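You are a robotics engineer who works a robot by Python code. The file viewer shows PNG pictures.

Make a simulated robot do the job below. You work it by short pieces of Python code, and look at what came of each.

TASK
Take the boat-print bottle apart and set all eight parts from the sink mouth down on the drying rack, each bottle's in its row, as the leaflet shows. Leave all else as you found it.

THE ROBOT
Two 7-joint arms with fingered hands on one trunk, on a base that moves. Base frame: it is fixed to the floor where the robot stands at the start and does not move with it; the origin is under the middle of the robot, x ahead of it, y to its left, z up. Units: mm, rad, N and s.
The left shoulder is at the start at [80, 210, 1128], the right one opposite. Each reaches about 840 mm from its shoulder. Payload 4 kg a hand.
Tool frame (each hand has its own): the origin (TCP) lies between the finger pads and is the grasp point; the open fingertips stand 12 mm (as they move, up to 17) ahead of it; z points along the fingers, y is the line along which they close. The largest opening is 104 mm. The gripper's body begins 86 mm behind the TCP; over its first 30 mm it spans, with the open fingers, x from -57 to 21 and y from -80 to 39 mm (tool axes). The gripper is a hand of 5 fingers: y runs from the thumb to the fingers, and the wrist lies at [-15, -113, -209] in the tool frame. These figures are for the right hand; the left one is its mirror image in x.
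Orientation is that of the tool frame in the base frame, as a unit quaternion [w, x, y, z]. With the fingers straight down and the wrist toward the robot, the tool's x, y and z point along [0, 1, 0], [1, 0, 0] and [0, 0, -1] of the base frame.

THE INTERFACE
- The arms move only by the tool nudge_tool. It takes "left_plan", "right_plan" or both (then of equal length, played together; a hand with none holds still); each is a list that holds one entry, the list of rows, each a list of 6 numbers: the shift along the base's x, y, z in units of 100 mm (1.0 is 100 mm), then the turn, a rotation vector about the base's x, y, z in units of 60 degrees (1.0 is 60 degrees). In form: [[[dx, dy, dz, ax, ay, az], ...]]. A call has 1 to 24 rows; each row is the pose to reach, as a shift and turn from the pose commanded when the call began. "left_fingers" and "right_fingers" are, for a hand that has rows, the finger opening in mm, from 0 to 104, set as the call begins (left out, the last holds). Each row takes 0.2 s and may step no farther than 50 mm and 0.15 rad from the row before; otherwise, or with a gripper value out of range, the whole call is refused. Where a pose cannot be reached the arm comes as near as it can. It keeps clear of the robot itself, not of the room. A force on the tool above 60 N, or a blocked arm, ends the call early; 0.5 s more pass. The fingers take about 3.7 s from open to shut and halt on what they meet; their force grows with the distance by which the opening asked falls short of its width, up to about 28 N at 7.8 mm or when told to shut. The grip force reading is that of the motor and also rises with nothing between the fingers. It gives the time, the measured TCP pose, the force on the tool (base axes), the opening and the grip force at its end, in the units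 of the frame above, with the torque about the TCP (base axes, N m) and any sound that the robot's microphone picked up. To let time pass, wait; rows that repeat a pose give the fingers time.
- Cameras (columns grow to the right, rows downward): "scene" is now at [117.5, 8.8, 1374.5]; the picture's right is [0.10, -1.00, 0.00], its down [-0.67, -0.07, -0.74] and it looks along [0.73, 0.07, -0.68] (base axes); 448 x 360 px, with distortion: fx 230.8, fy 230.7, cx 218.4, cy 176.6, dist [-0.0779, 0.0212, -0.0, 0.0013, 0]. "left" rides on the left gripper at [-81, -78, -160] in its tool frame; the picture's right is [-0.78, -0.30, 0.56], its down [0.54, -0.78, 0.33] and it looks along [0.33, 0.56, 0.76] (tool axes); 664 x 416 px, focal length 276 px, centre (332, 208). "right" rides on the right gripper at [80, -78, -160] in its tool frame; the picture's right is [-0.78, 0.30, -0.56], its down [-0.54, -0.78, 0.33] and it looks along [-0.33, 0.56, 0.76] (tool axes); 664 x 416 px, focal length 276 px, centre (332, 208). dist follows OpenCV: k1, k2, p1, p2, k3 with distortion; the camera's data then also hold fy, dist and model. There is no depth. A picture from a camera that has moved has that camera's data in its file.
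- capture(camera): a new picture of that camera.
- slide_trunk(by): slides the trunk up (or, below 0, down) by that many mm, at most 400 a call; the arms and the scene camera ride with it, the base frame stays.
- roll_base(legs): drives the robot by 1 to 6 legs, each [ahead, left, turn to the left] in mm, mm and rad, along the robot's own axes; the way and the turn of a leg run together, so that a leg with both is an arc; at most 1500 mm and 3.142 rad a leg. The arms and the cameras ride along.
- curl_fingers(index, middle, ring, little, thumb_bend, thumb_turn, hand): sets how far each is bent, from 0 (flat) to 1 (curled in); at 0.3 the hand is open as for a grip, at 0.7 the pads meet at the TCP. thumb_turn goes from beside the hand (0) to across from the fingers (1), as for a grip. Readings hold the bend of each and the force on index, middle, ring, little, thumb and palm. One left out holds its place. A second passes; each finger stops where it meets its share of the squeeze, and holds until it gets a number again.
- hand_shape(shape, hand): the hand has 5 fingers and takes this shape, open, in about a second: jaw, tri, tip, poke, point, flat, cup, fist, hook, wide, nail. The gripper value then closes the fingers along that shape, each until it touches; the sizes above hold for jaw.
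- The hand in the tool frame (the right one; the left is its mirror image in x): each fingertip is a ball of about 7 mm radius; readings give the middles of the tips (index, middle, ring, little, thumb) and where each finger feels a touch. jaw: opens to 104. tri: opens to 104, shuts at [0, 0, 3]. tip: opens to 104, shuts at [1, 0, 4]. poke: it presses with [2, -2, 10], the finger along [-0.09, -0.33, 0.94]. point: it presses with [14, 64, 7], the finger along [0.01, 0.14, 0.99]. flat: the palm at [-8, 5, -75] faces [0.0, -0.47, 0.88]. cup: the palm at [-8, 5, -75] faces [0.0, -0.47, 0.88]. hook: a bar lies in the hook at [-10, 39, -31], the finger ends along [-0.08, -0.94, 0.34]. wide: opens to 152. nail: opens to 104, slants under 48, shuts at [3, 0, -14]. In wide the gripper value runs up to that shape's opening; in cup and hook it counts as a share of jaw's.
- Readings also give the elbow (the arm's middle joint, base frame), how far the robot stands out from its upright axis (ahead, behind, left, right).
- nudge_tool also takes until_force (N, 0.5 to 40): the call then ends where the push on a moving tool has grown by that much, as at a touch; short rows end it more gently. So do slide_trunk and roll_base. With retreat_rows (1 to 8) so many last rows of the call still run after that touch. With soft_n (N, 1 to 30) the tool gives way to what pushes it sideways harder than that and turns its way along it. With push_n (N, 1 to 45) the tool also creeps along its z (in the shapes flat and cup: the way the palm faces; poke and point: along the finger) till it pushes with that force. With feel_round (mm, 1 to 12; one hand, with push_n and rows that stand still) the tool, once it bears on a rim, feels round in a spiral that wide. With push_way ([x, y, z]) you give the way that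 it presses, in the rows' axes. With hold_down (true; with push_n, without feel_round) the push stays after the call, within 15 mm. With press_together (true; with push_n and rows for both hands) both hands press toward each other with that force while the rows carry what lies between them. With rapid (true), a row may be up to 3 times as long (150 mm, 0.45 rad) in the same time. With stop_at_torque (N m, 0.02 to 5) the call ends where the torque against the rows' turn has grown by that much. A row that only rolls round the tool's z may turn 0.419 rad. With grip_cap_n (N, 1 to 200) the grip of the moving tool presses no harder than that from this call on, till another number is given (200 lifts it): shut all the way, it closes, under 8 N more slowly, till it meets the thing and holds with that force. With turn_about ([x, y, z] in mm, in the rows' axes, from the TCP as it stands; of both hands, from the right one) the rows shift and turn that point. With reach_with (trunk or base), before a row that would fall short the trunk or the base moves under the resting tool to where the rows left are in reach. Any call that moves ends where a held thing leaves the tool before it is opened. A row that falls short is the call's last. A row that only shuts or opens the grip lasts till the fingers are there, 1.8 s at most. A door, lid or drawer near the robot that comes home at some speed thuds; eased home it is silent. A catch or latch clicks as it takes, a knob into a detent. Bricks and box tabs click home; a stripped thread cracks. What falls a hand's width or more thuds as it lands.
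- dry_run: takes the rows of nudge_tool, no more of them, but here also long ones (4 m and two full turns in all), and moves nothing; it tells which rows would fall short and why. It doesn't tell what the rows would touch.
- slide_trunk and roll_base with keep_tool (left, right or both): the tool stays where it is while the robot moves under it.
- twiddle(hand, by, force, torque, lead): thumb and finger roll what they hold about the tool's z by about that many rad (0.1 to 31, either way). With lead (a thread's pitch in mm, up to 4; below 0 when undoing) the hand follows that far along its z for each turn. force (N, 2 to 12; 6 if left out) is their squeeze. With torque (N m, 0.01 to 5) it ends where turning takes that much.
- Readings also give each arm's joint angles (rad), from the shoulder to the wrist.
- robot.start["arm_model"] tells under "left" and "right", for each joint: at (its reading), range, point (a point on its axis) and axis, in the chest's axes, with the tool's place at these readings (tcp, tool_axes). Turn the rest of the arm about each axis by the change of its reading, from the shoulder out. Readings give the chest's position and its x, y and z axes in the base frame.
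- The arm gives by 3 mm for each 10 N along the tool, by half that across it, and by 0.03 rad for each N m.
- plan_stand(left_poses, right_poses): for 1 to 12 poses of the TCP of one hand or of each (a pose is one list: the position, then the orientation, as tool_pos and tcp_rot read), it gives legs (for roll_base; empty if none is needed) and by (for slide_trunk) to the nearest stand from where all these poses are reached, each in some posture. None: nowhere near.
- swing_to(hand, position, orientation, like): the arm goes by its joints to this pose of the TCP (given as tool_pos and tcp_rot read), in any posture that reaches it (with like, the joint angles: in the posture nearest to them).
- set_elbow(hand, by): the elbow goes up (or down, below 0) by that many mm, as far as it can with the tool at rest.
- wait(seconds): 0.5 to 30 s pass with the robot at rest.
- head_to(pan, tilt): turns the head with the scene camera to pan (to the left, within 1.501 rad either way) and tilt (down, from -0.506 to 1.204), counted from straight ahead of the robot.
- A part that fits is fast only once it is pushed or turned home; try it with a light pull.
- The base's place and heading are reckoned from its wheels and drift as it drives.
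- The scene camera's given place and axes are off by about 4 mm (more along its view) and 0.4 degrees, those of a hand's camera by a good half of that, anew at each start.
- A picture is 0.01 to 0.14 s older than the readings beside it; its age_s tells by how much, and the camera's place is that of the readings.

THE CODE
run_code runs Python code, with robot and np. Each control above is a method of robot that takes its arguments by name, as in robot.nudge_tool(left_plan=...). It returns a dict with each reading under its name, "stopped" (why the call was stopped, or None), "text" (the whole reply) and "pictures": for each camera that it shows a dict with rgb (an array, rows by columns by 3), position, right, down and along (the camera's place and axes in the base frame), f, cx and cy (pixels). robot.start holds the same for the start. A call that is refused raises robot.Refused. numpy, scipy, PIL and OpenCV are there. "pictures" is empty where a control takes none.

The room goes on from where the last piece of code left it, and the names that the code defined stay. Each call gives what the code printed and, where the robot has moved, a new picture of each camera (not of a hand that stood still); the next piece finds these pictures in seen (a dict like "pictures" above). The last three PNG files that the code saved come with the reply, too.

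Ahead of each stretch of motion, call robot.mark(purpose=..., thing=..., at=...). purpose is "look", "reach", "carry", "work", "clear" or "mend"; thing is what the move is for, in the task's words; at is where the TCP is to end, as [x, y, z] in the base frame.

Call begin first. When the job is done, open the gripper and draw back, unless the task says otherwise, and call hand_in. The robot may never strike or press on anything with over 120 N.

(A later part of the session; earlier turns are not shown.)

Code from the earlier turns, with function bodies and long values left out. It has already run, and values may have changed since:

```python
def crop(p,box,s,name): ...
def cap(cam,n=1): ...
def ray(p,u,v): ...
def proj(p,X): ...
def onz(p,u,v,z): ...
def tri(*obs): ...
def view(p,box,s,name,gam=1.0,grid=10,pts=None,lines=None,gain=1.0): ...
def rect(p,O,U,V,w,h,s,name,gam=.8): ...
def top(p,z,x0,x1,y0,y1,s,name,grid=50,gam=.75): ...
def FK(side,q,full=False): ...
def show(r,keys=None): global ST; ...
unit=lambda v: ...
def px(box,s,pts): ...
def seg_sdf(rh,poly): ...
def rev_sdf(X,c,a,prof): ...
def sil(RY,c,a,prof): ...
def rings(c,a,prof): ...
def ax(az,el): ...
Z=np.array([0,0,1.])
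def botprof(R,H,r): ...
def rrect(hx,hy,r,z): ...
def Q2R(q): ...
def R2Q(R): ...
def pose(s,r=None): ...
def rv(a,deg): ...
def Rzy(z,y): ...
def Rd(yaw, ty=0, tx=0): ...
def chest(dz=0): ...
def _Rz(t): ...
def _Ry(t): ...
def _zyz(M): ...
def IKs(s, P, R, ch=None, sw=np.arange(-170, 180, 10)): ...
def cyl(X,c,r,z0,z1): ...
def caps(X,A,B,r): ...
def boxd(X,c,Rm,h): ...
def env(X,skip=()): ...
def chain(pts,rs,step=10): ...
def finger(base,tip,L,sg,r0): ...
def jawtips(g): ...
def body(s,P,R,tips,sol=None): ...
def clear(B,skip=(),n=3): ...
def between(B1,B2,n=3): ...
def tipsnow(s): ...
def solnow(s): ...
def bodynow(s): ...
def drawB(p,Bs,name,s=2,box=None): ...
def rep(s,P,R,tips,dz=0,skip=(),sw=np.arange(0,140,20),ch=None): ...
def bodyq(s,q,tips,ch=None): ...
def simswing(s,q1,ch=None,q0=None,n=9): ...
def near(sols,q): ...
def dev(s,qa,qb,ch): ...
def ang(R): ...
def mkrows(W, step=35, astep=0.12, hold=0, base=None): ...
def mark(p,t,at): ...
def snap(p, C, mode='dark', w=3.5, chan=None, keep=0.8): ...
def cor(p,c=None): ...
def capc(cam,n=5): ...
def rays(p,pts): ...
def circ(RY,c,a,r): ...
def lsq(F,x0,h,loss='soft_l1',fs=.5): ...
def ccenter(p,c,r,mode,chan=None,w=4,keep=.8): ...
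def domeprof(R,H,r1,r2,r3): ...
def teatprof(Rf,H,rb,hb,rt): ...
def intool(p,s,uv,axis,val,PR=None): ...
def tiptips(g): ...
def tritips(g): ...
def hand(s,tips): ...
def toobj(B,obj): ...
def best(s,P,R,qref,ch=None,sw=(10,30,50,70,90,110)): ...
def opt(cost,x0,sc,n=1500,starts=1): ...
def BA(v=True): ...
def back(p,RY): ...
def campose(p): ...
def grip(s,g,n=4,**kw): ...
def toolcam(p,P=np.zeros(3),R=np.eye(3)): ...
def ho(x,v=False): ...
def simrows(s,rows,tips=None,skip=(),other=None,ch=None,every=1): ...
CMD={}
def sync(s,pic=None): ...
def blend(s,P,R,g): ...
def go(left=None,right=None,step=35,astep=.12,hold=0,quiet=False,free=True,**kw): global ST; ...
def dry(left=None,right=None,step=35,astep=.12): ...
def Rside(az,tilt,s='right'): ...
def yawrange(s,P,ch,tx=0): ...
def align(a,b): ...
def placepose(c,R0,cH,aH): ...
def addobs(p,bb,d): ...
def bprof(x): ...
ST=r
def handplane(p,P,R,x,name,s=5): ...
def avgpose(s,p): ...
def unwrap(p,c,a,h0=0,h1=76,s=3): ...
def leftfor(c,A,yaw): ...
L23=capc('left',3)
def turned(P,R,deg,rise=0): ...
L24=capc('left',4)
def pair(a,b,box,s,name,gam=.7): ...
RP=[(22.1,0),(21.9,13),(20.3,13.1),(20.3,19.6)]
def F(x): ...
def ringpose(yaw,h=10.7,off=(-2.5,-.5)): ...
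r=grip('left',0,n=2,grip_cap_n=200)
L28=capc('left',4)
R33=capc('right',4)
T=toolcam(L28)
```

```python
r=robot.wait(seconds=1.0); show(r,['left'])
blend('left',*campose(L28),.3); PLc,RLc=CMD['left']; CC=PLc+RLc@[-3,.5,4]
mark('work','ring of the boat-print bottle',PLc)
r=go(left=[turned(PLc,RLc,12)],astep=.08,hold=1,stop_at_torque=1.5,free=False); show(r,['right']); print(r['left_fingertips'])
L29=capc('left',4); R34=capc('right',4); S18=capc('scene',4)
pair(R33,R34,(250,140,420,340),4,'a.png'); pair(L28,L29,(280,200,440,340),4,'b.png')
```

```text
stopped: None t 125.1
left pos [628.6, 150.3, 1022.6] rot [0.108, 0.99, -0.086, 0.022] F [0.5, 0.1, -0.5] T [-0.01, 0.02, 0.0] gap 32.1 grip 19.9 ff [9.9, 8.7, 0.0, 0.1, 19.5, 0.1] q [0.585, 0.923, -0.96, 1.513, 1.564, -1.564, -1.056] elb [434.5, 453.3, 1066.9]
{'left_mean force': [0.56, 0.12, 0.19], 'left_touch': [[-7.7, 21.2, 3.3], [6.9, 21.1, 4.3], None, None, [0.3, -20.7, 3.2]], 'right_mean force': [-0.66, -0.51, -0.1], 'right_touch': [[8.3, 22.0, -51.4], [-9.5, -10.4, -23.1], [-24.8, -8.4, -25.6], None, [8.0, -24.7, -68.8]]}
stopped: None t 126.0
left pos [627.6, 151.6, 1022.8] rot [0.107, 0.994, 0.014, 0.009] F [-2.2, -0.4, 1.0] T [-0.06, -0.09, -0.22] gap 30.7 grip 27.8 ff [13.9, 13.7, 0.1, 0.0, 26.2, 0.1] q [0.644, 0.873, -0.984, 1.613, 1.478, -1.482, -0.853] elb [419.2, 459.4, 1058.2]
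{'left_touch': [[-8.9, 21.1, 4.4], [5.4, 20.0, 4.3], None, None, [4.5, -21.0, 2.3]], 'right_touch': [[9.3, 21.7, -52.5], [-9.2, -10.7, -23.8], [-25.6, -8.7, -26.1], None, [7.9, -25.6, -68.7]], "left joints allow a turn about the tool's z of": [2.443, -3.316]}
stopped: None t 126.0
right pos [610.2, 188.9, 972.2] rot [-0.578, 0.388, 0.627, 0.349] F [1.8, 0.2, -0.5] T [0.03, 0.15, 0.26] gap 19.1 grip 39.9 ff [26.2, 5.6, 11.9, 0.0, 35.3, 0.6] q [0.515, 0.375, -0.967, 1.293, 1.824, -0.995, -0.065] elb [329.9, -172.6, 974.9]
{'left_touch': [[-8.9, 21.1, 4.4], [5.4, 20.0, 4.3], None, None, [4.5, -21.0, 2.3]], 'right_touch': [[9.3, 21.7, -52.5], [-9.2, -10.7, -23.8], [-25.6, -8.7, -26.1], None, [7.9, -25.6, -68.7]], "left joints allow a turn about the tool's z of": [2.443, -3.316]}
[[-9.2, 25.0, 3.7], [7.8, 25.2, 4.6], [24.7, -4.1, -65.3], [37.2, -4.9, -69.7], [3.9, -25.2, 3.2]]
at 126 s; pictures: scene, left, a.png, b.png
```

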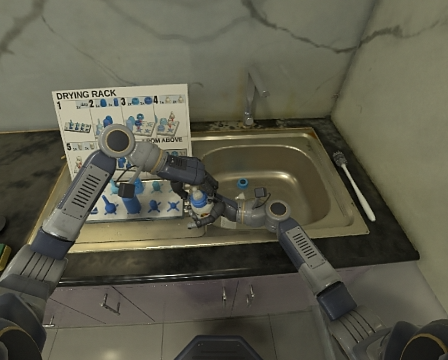

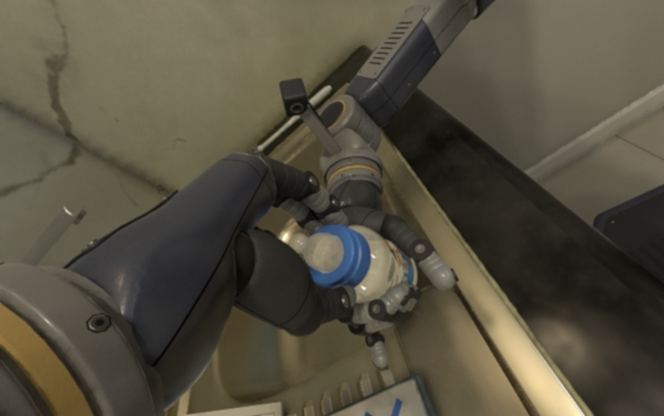

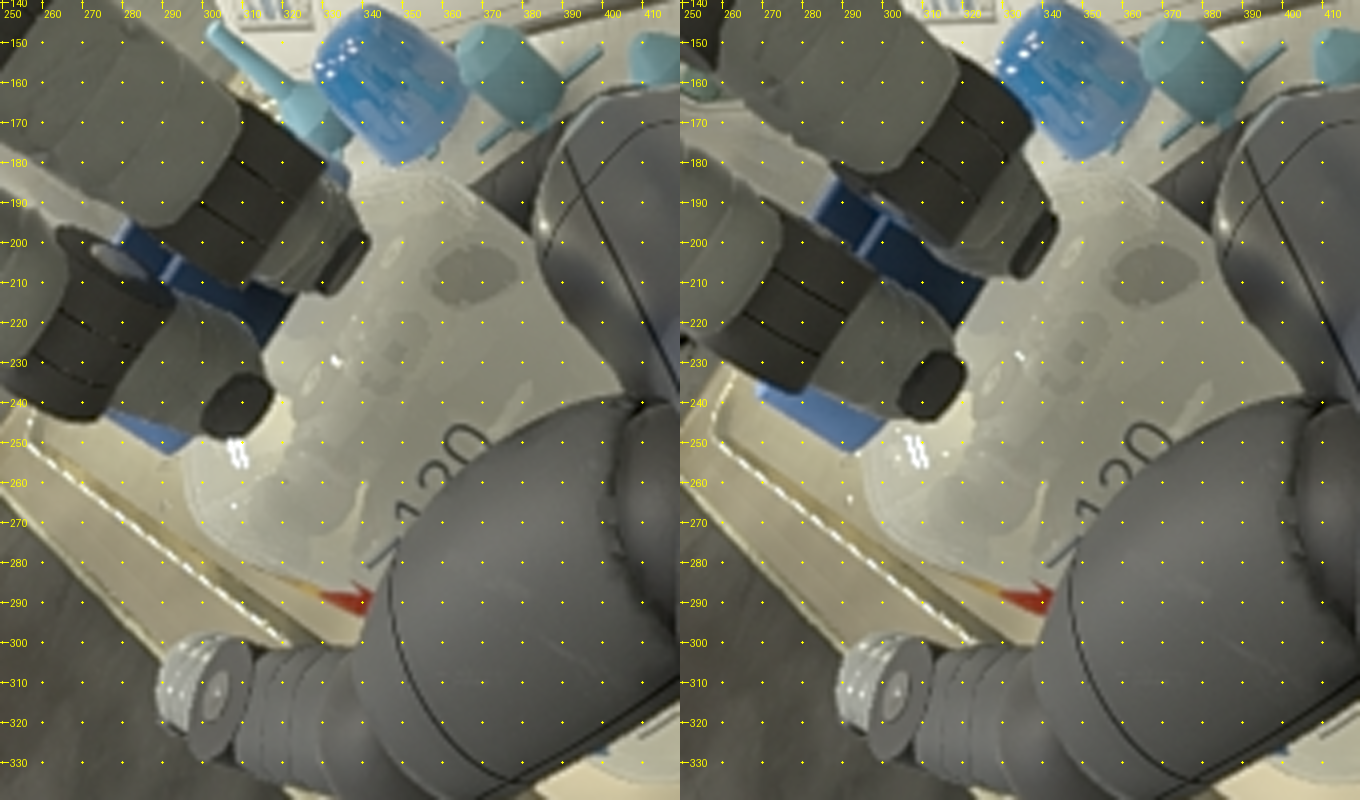

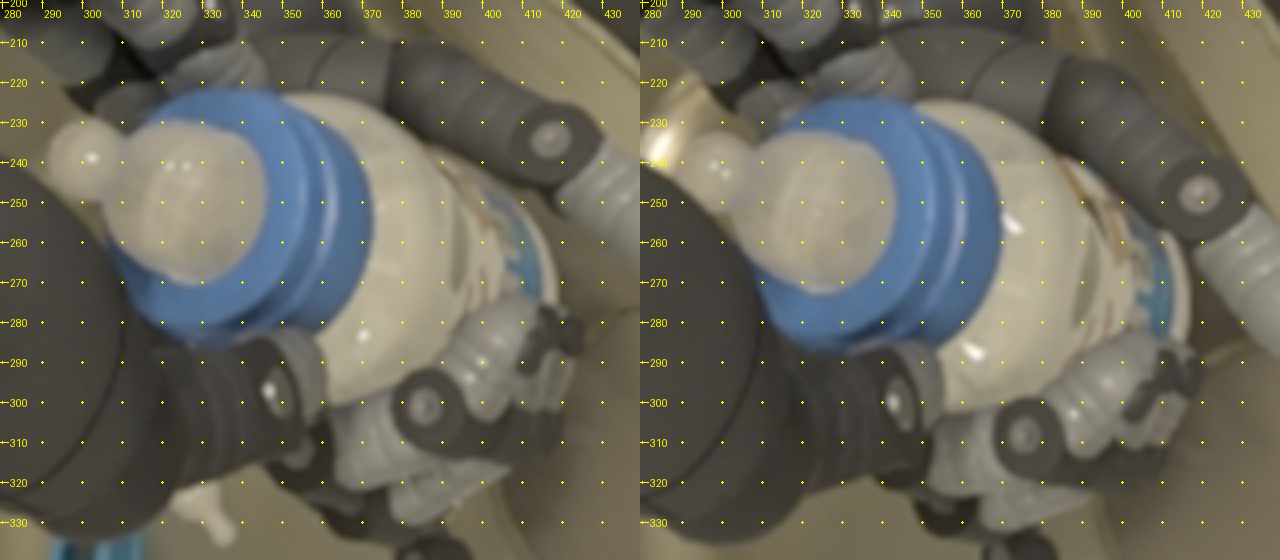

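```python
r=go(left=[turned(PLc,RLc,21),turned(PLc,RLc,30,.2)],astep=.08,hold=1,stop_at_torque=1.3,free=False); show(r,['right']); print(r['left_fingertips'])
L30=capc('left',4); R35=capc('right',4)
pair(R34,R35,(250,140,420,340),4,'a.png'); pair(L29,L30,(280,200,440,340),4,'b.png')
```

```text
stopped: None t 127.5
left pos [629.1, 152.0, 1023.9] rot [0.108, 0.981, 0.163, -0.006] F [-1.4, -1.2, -0.2] T [-0.08, -0.14, -0.73] gap 27.4 grip 28.1 ff [16.1, 11.2, 0.1, 0.1, 29.6, 0.0] q [0.702, 0.796, -1.0, 1.758, 1.288, -1.403, -0.534] elb [398.2, 457.3, 1042.6]
{'left_touch': [[-9.7, 18.8, 3.5], [7.6, 20.2, 5.1], None, None, [5.9, -19.7, 3.2]], 'right_touch': [[9.9, 23.1, -52.4], [-9.3, -10.1, -24.2], [-24.7, -9.2, -25.8], None, [8.3, -26.3, -68.8]], "left joints allow a turn about the tool's z of": [2.793, -1.745]}
stopped: None t 127.5
right pos [609.8, 188.8, 973.3] rot [-0.583, 0.382, 0.629, 0.344] F [0.4, 1.0, 0.9] T [0.01, 0.19, 0.77] gap 18.4 grip 42.1 ff [26.2, 6.3, 13.7, 0.0, 37.4, 0.6] q [0.506, 0.387, -0.967, 1.283, 1.836, -1.009, -0.065] elb [333.7, -175.3, 976.4]
{'left_touch': [[-9.7, 18.8, 3.5], [7.6, 20.2, 5.1], None, None, [5.9, -19.7, 3.2]], 'right_touch': [[9.9, 23.1, -52.4], [-9.3, -10.1, -24.2], [-24.7, -9.2, -25.8], None, [8.3, -26.3, -68.8]], "left joints allow a turn about the tool's z of": [2.793, -1.745]}
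[[-10.4, 21.8, 3.7], [8.2, 24.3, 4.0], [24.7, -4.1, -65.3], [37.2, -4.9, -69.7], [7.7, -24.5, 2.0]]
at 127 s; pictures: scene, left, a.png, b.png
```

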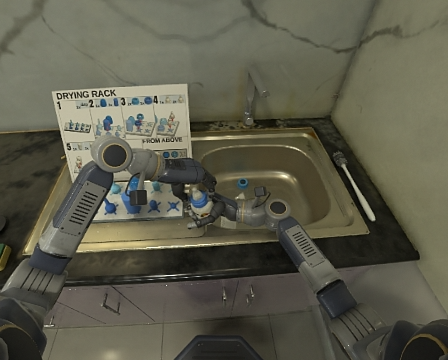

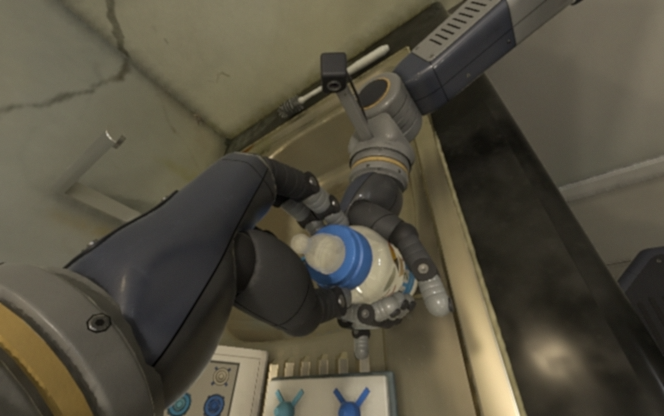

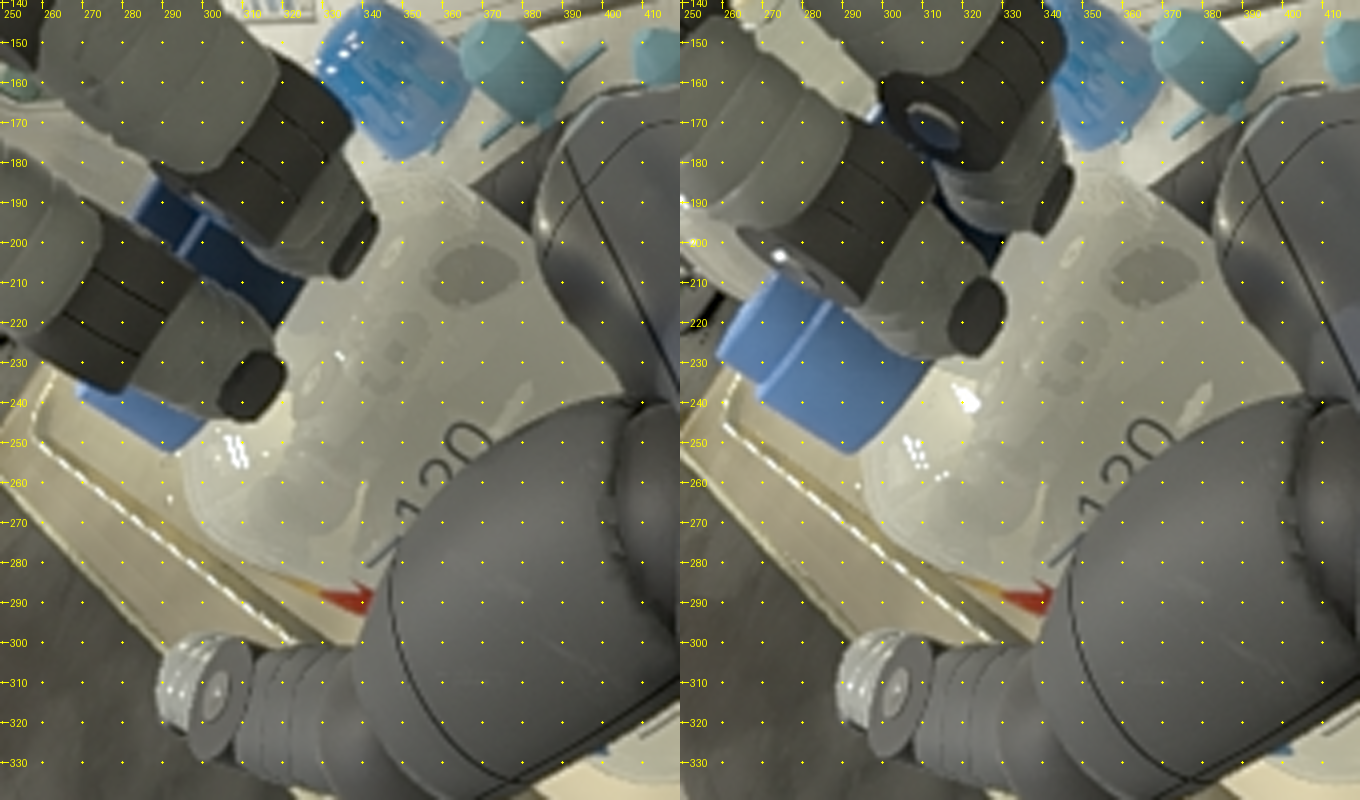

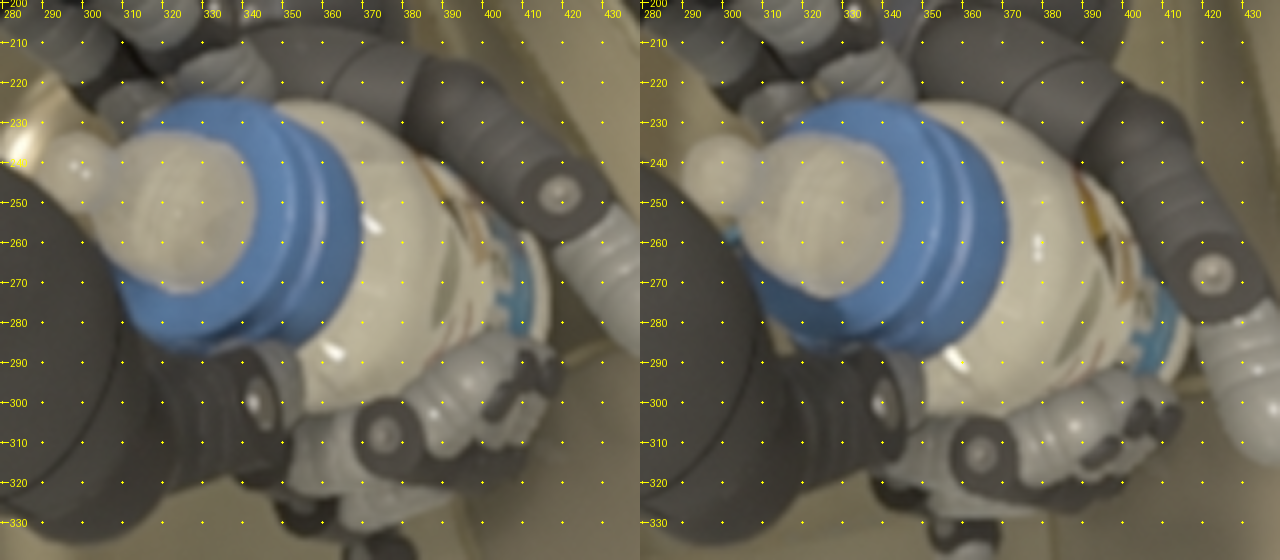

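```python
r=go(left=[turned(PLc,RLc,41,.3)],astep=.1,hold=1,stop_at_torque=.8,free=False); show(r,['right']); print(r['left_fingertips'])
L31=capc('left',4); R36=capc('right',4)
pair(R35,R36,(250,140,420,340),4,'a.png'); pair(L30,L31,(280,200,440,340),4,'b.png')
```

```text
stopped: None t 128.2
left pos [629.0, 152.5, 1023.8] rot [0.109, 0.961, 0.254, -0.017] F [2.2, -1.7, 0.0] T [-0.09, -0.18, -0.81] gap 27.1 grip 28.0 ff [21.4, 9.4, 0.0, 0.0, 32.0, 0.0] q [0.733, 0.763, -1.03, 1.838, 1.161, -1.367, -0.321] elb [388.0, 457.0, 1032.2]
{'left_touch': [[-8.1, 19.6, 4.3], [5.6, 19.0, 4.5], None, None, [7.6, -20.3, 2.1]], 'right_touch': [[9.0, 22.0, -52.2], [-9.3, -9.5, -24.2], [-25.0, -7.4, -26.3], None, [7.8, -26.4, -68.6]], "left joints allow a turn about the tool's z of": [2.967, -2.793]}
stopped: None t 128.2
right pos [608.0, 189.4, 972.2] rot [-0.581, 0.38, 0.631, 0.345] F [-3.0, 0.5, 0.3] T [0.04, 0.07, 0.8] gap 18.3 grip 44.1 ff [25.7, 6.8, 14.9, 0.1, 38.6, 0.8] q [0.508, 0.386, -0.967, 1.288, 1.834, -1.007, -0.065] elb [329.6, -172.9, 976.1]
{'left_touch': [[-8.1, 19.6, 4.3], [5.6, 19.0, 4.5], None, None, [7.6, -20.3, 2.1]], 'right_touch': [[9.0, 22.0, -52.2], [-9.3, -9.5, -24.2], [-25.0, -7.4, -26.3], None, [7.8, -26.4, -68.6]], "left joints allow a turn about the tool's z of": [2.967, -2.793]}
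[[-8.8, 23.3, 3.4], [7.9, 22.1, 3.4], [24.7, -4.1, -65.3], [37.2, -4.9, -69.7], [8.9, -23.6, 2.5]]
at 128 s; pictures: scene, left, a.png, b.png
```

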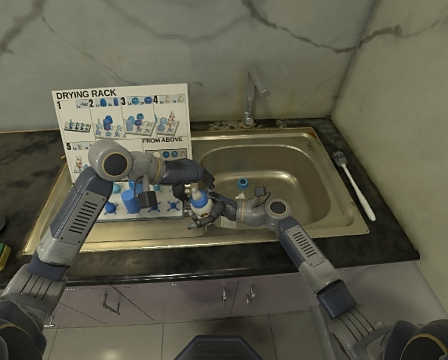

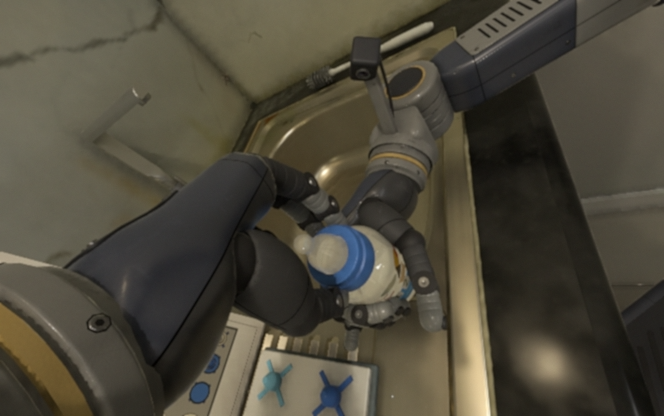

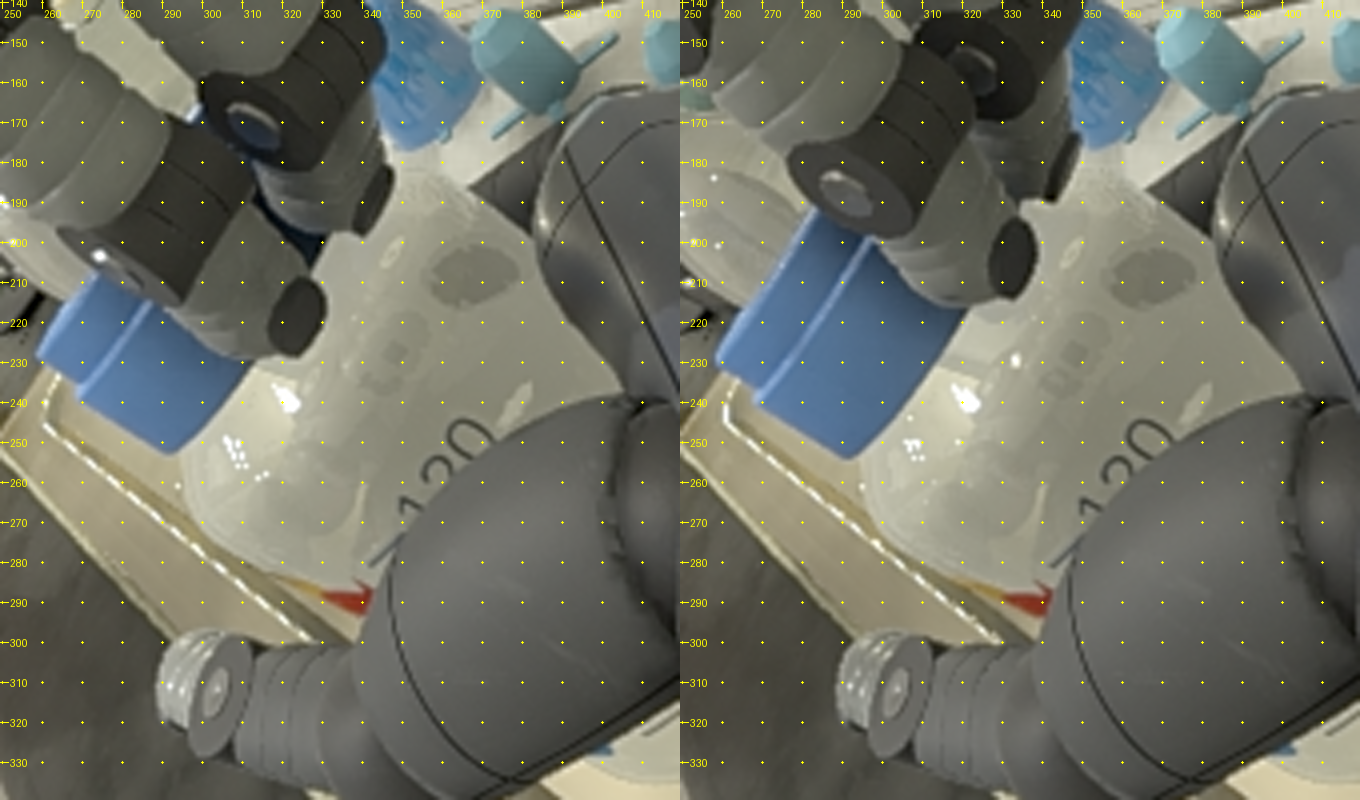

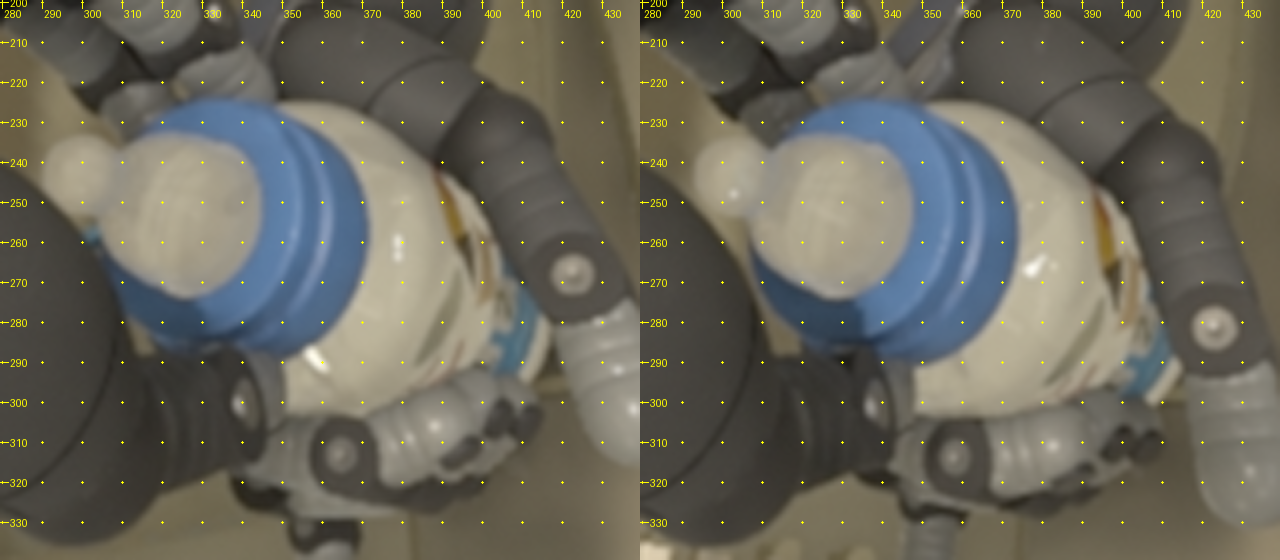

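```python
P,R=turned(PLc,RLc,52,.4); sh=-3*R[:,0]
r=go(left=[(P+sh,R)],astep=.1,hold=1,stop_at_torque=.8,free=False); show(r,['right']); print(r['left_fingertips'])
L32=capc('left',4); R37=capc('right',4)
pair(R36,R37,(230,130,400,330),4,'a.png'); pair(L31,L32,(280,200,440,340),4,'b.png')
```

```text
stopped: None t 129.2
left pos [629.9, 155.1, 1023.0] rot [0.106, 0.929, 0.354, -0.027] F [9.5, 4.9, 0.4] T [-0.11, -0.15, -0.48] gap 25.7 grip 27.9 ff [17.8, 5.6, 0.0, 0.0, 30.2, 0.1] q [0.737, 0.721, -1.042, 1.918, 0.986, -1.37, -0.08] elb [380.7, 452.2, 1026.9]
{'left_touch': [[-8.4, 20.1, 4.0], [7.4, 13.2, 1.5], None, None, [5.6, -18.1, 2.6]], 'right_touch': [[8.9, 22.5, -51.3], [-9.2, -9.5, -24.0], [-24.9, -7.8, -26.4], None, [8.0, -26.5, -68.6]], "left joints allow a turn about the tool's z of": [3.142, -1.222]}
stopped: None t 129.2
right pos [609.2, 187.5, 972.3] rot [-0.576, 0.381, 0.631, 0.354] F [-9.3, -5.1, 2.0] T [0.32, -0.37, 0.07] gap 19.0 grip 45.8 ff [21.4, 7.5, 16.8, 0.0, 44.1, 1.0] q [0.522, 0.365, -0.965, 1.304, 1.826, -1.0, -0.08] elb [325.4, -173.8, 972.8]
{'left_touch': [[-8.4, 20.1, 4.0], [7.4, 13.2, 1.5], None, None, [5.6, -18.1, 2.6]], 'right_touch': [[8.9, 22.5, -51.3], [-9.2, -9.5, -24.0], [-24.9, -7.8, -26.4], None, [8.0, -26.5, -68.6]], "left joints allow a turn about the tool's z of": [3.142, -1.222]}
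[[-7.8, 23.8, 3.4], [10.1, 15.5, 1.8], [24.7, -4.1, -65.3], [37.2, -4.9, -69.7], [8.1, -21.1, 1.6]]
at 129 s; pictures: scene, left, a.png, b.png
```

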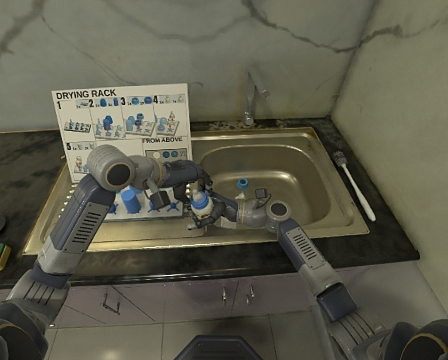

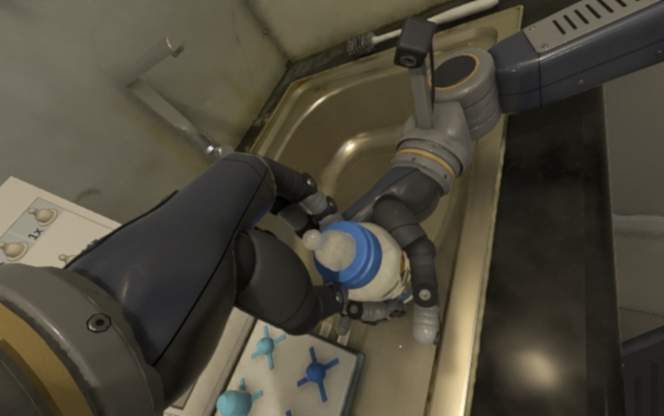

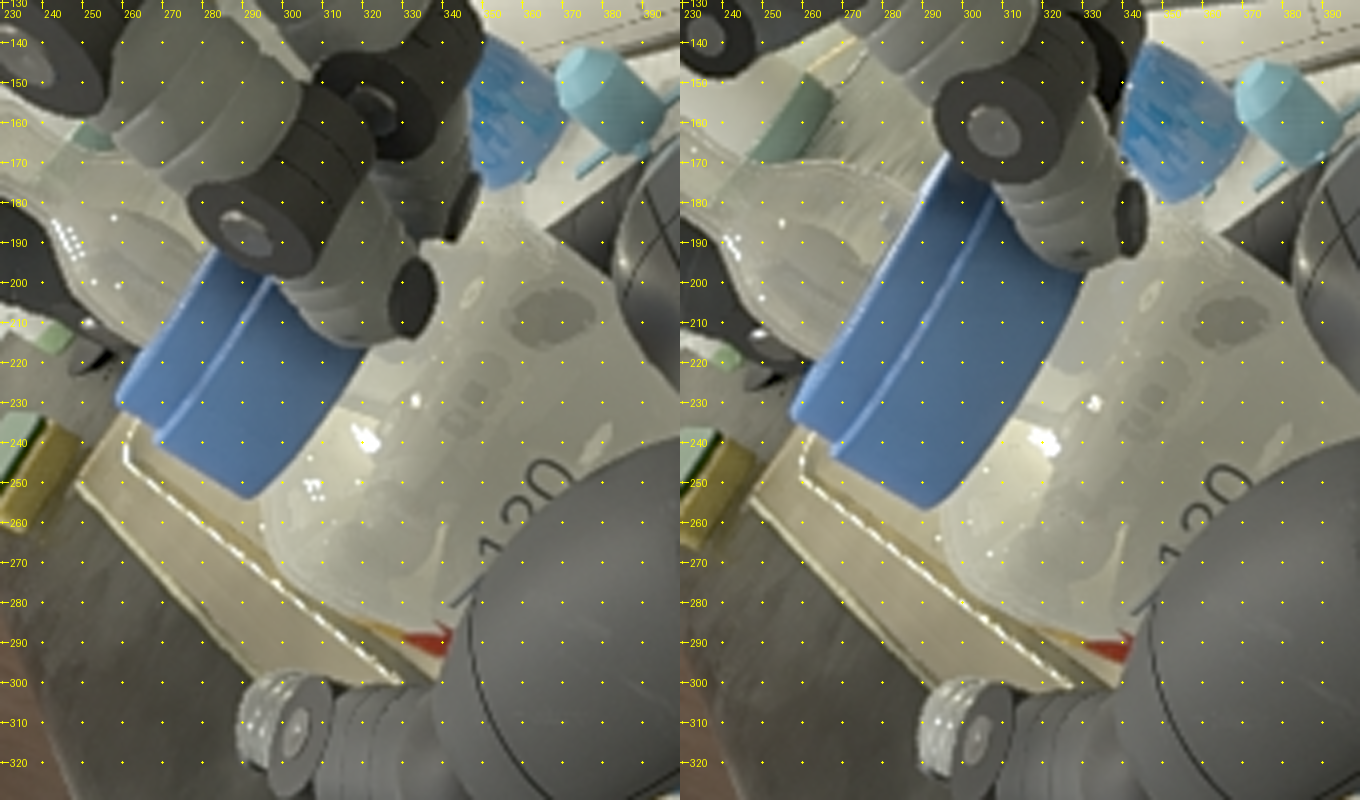

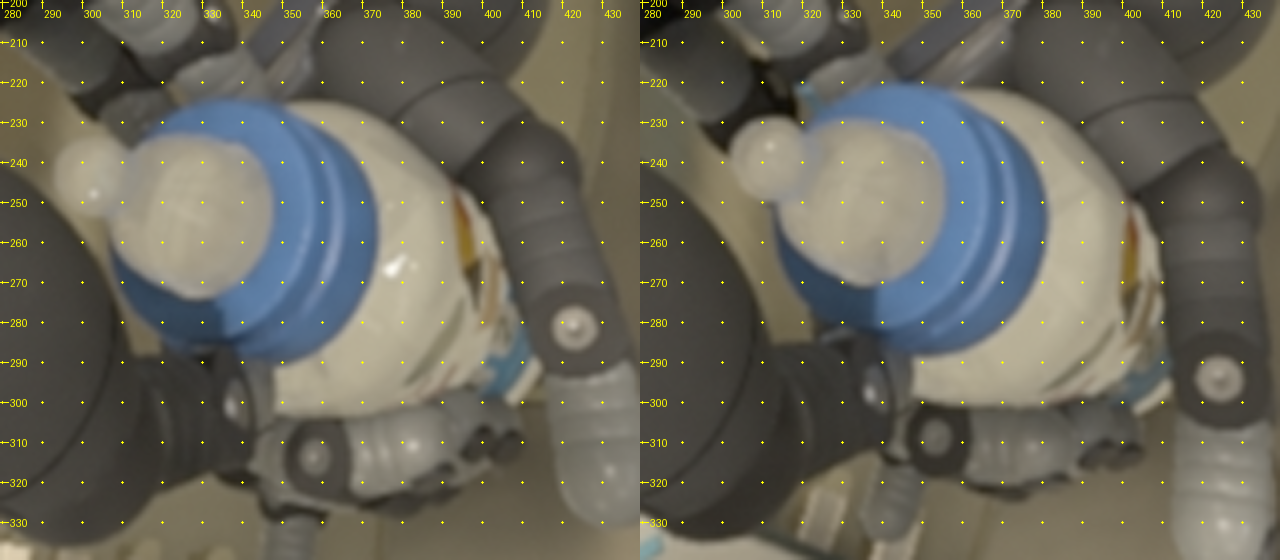

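```python
mark('mend','ring of the boat-print bottle',PLc)
r=grip('left',56,n=1)
Pn=PLc+RLc@[-3,0,0]
r=go(left=[(Pn,RLc)],astep=.14,hold=2); show(r,['right'])
L33=capc('left',5); R38=capc('right',4)
T=toolcam(L33); view(T,(290,210,390,310),10,'a.png',gam=.7,lines=rings([0,0,10.7],-Z,RP),pts=np.array(ST['left_fingertips'])[[0,1,4]])
view(R38,(220,120,420,320),4,'c.png',gam=.7)
def ringfit(p,c0=(0,0,10.7)):
    T=toolcam(p); c=np.array(c0,float); a=-Z
    for w in (5,2.5,1.5):
        C=rings(c,a,[(22.1,0)])[0][:-1]; pts=snap(T,C,'in',w,[-1,0,1],1.0); uv=proj(T,c)[0]
        d=pts-uv; k=(np.abs(np.degrees(np.arctan2(d[:,1],d[:,0]))-8)<62); RY=rays(T,pts[k])
        c[:2]=lsq(lambda x:circ(RY,np.r_[x,c[2]],a,22.1),c[:2],.2).x
    return c.round(1),k.sum()
for n_,p,c0 in (('L23',L23,2),('L24',L24,4),('L28',L28,-3),('L29',L29,-1),('L30',L30,-2),('L31',L31,-3),('L32',L32,-8),('now',L33,0)): print(n_,ringfit(p,(c0,0,10.7)))
```

```text
stopped: None t 132.0
left pos [633.3, 157.5, 1024.1] rot [0.11, 0.932, 0.346, -0.024] F [0.2, -0.4, -0.4] T [0.0, 0.0, 0.03] gap 56.4 grip 0.1 ff [0.0, 0.0, 0.0, 0.0, 0.0, 0.1] q [0.744, 0.721, -1.035, 1.901, 1.011, -1.361, -0.12] elb [378.1, 449.1, 1024.9]
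{'left_mean force': [0.94, 0.43, -0.69], 'right_mean force': [-0.91, -0.56, 0.67], 'right_touch': [[9.8, 22.1, -51.5], [-9.0, -9.9, -24.0], [-24.8, -8.8, -25.3], None, [7.8, -25.9, -69.6]], "left joints allow a turn about the tool's z of": [3.142, -2.618]}
[[-8.4, 34.8, 3.8], [7.6, 35.4, 4.1], [25.5, -6.8, -57.0], [37.1, -8.4, -63.2], [1.6, -36.3, 3.3]]
stopped: None t 133.9
left pos [626.5, 149.5, 1024.2] rot [0.108, 0.99, -0.087, 0.02] F [0.6, 0.5, -0.4] T [0.0, -0.02, -0.03] gap 56.3 grip 0.2 ff [0.0, 0.0, 0.0, 0.0, 0.0, 0.1] q [0.595, 0.927, -0.976, 1.525, 1.576, -1.557, -1.047] elb [434.0, 456.2, 1069.2]
{'left_mean force': [-0.08, -0.09, 0.23], 'right_mean force': [0.5, 0.14, 0.01], 'right_touch': [[9.6, 22.2, -50.8], [-8.9, -9.6, -24.4], [-25.2, -9.2, -26.1], None, [7.8, -25.8, -68.9]], "left joints allow a turn about the tool's z of": [2.269, -2.269]}
stopped: None t 133.9
right pos [609.1, 188.2, 972.2] rot [-0.576, 0.388, 0.627, 0.353] F [0.3, 1.2, -0.5] T [0.02, 0.01, -0.01] gap 17.9 grip 39.7 ff [25.1, 6.6, 13.2, 0.1, 33.4, 0.8] q [0.522, 0.367, -0.969, 1.306, 1.815, -0.988, -0.061] elb [327.0, -173.6, 976.8]
{'left_mean force': [-0.08, -0.09, 0.23], 'right_mean force': [0.5, 0.14, 0.01], 'right_touch': [[9.6, 22.2, -50.8], [-8.9, -9.6, -24.4], [-25.2, -9.2, -26.1], None, [7.8, -25.8, -68.9]], "left joints allow a turn about the tool's z of": [2.269, -2.269]}
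L23 (array([ 1.9, -1.6, 10.7]), np.int64(15))
L24 (array([ 4.1, -1.5, 10.7]), np.int64(16))
L28 (array([-3.6,  0.8, 10.7]), np.int64(18))
L29 (array([-1.2,  0.4, 10.7]), np.int64(19))
L30 (array([-2. , -0.5, 10.7]), np.int64(19))
L31 (array([-3.5, -1.6, 10.7]), np.int64(19))
L32 (array([-9.1, -2.2, 10.7]), np.int64(19))
now (array([-1.1, -1.3, 10.7]), np.int64(19))
at 134 s; pictures: scene, left, a.png, c.png
```

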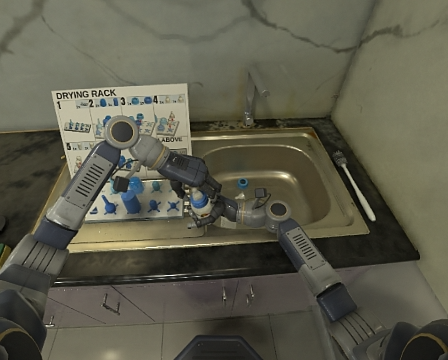

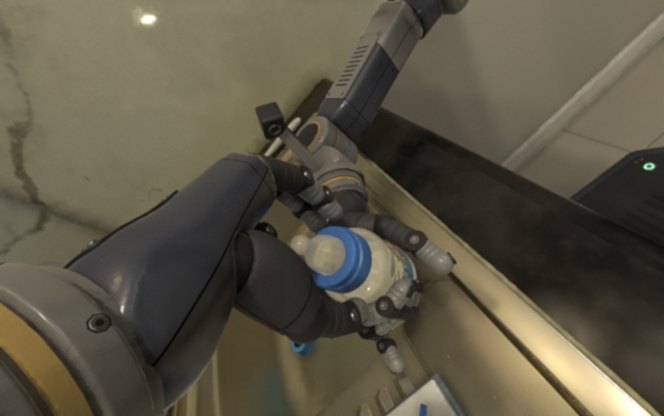

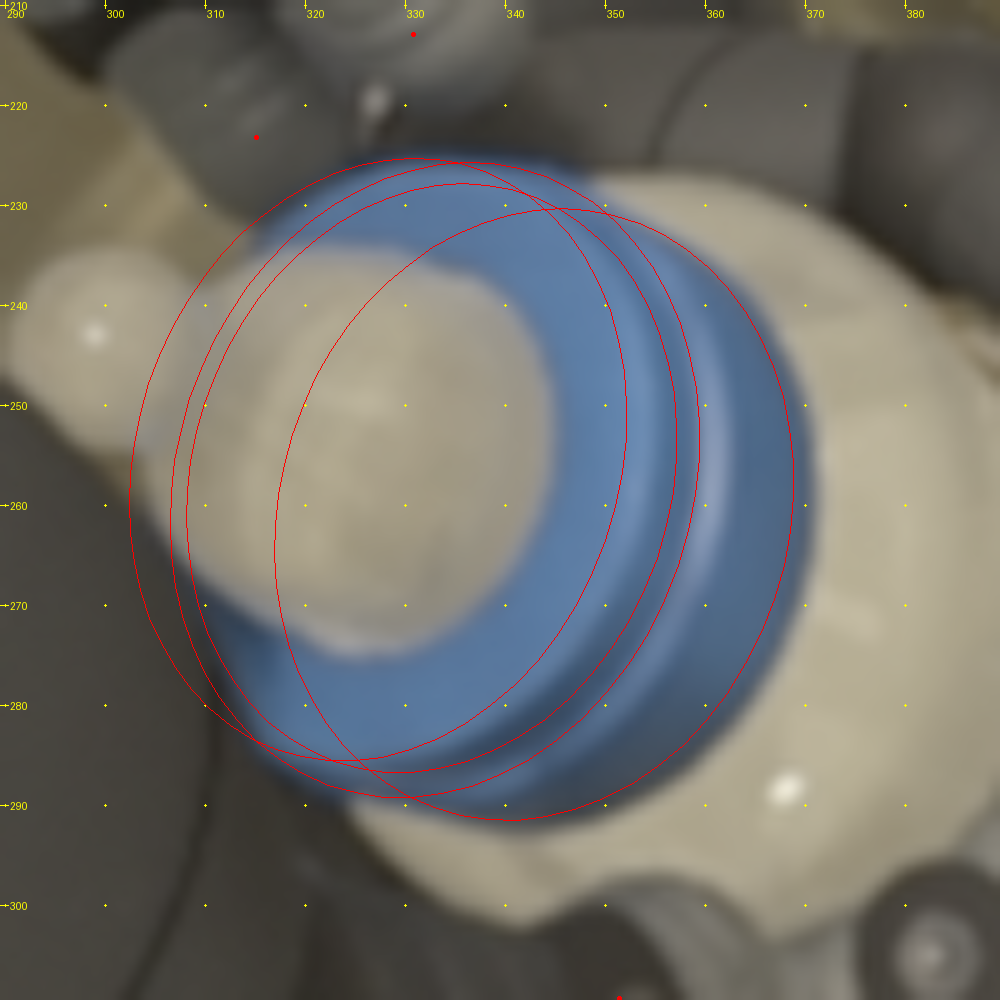

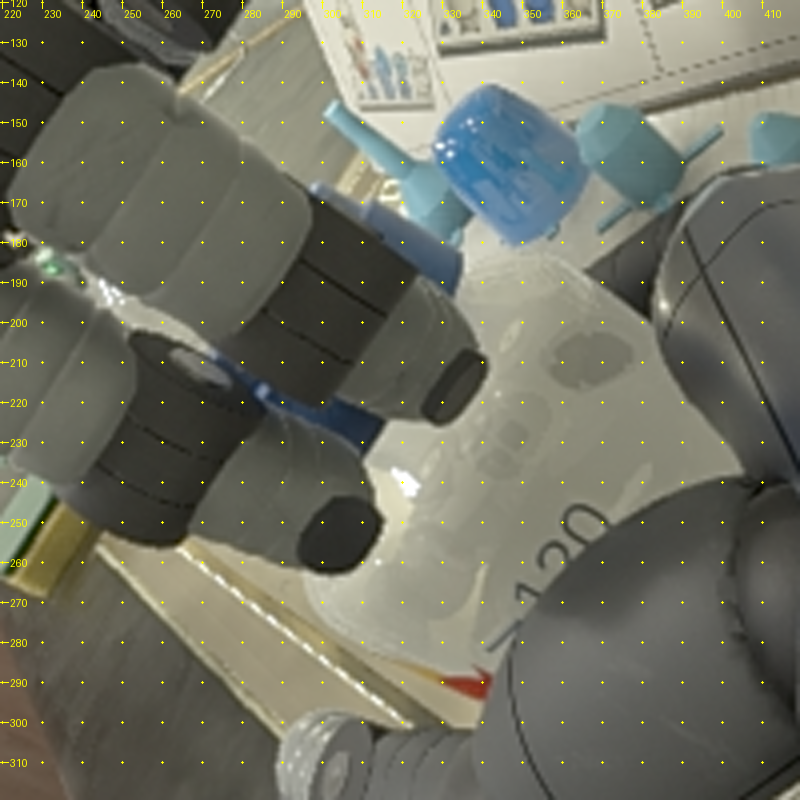

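```python
import inspect, time
L=capc('left',4); Rr=capc('right',4); S=capc('scene',4)
print(CMD['left'], CMD['right'])
print(ST['text'])
from PIL import Image
Image.fromarray(np.clip(L['rgb'],0,255).astype(np.uint8)).resize((1328,832)).save('l.png')
Image.fromarray(np.clip(Rr['rgb'],0,255).astype(np.uint8)).resize((1328,832)).save('r.png')
Image.fromarray(np.clip(S['rgb'],0,255).astype(np.uint8)).resize((1344,1080)).save('s.png')
```

```text
(array([ 625.567,  150.063, 1023.716]), array([[ 0.984, -0.177,  0.021],
       [-0.168, -0.962, -0.216],
       [ 0.059,  0.209, -0.976]])) (array([610.456, 187.65 , 972.164]), array([[-0.035,  0.894, -0.447],
       [ 0.081,  0.449,  0.89 ],
       [ 0.996, -0.005, -0.088]]))
clock: 133.9
left_tool_pos: [626.5, 149.5, 1024.2]
left_tcp_rot: [0.108, 0.99, -0.087, 0.02]
left_ft_force: [0.6, 0.5, -0.4]
left_mean force: [-0.08, -0.09, 0.23]
left_ft_torque: [0.0, -0.02, -0.03]
left_finger_gap: 56.3
left_grip_force: 0.2
left_shape: tri
left_bend: [0.48, 0.48, 0.95, 0.96, 0.48, 1.0]
left_finger forces: [0.0, 0.0, 0.0, 0.0, 0.0, 0.1]
left_fingertips: [[-8.4, 34.8, 3.8], [7.6, 35.4, 4.1], [24.0, -6.5, -54.9], [36.1, -9.4, -61.3], [1.6, -36.3, 3.3]]
left_joint angles: [0.595, 0.927, -0.976, 1.525, 1.576, -1.557, -1.047]
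left_elbow: [434.0, 456.2, 1069.2]
right_tool_pos: [609.1, 188.2, 972.2]
right_tcp_rot: [-0.576, 0.388, 0.627, 0.353]
right_ft_force: [0.3, 1.2, -0.5]
right_mean force: [0.5, 0.14, 0.01]
right_ft_torque: [0.02, 0.01, -0.01]
right_finger_gap: 17.9
right_grip_force: 39.7
right_shape: fingers
right_bend: [0.79, 0.81, 0.81, 0.4, 0.55, 0.97]
right_finger forces: [25.1, 6.6, 13.2, 0.1, 33.4, 0.8]
right_fingertips: [[4.7, -8.1, -14.0], [-9.8, -12.0, -18.6], [-25.8, -13.4, -22.5], [-43.2, 47.9, -13.8], [4.0, -36.3, 1.8]]
right_touch: [[9.6, 22.2, -50.8], [-8.9, -9.6, -24.4], [-25.2, -9.2, -26.1], -, [7.8, -25.8, -68.9]]
right_joint angles: [0.522, 0.367, -0.969, 1.306, 1.815, -0.988, -0.061]
right_elbow: [327.0, -173.6, 976.8]
left joints allow a turn about the tool's z of: [2.269, -2.269]
trunk travel left (down, up): [-632.0, 208.0]
robot x, y, heading: [169.0, 98.6, 0.009]
stands out: [538.0, 270.0, 430.0, 341.0]
chest position: [173.4, 99.6, 1256.4]
chest axes: [[1.0, 0.0012, -0.0026], [-0.0012, 1.0, -0.0002], [0.0026, 0.0002, 1.0]]
head pan, tilt: [0.002, 0.848]
at 134 s; pictures: l.png, r.png, s.png
```

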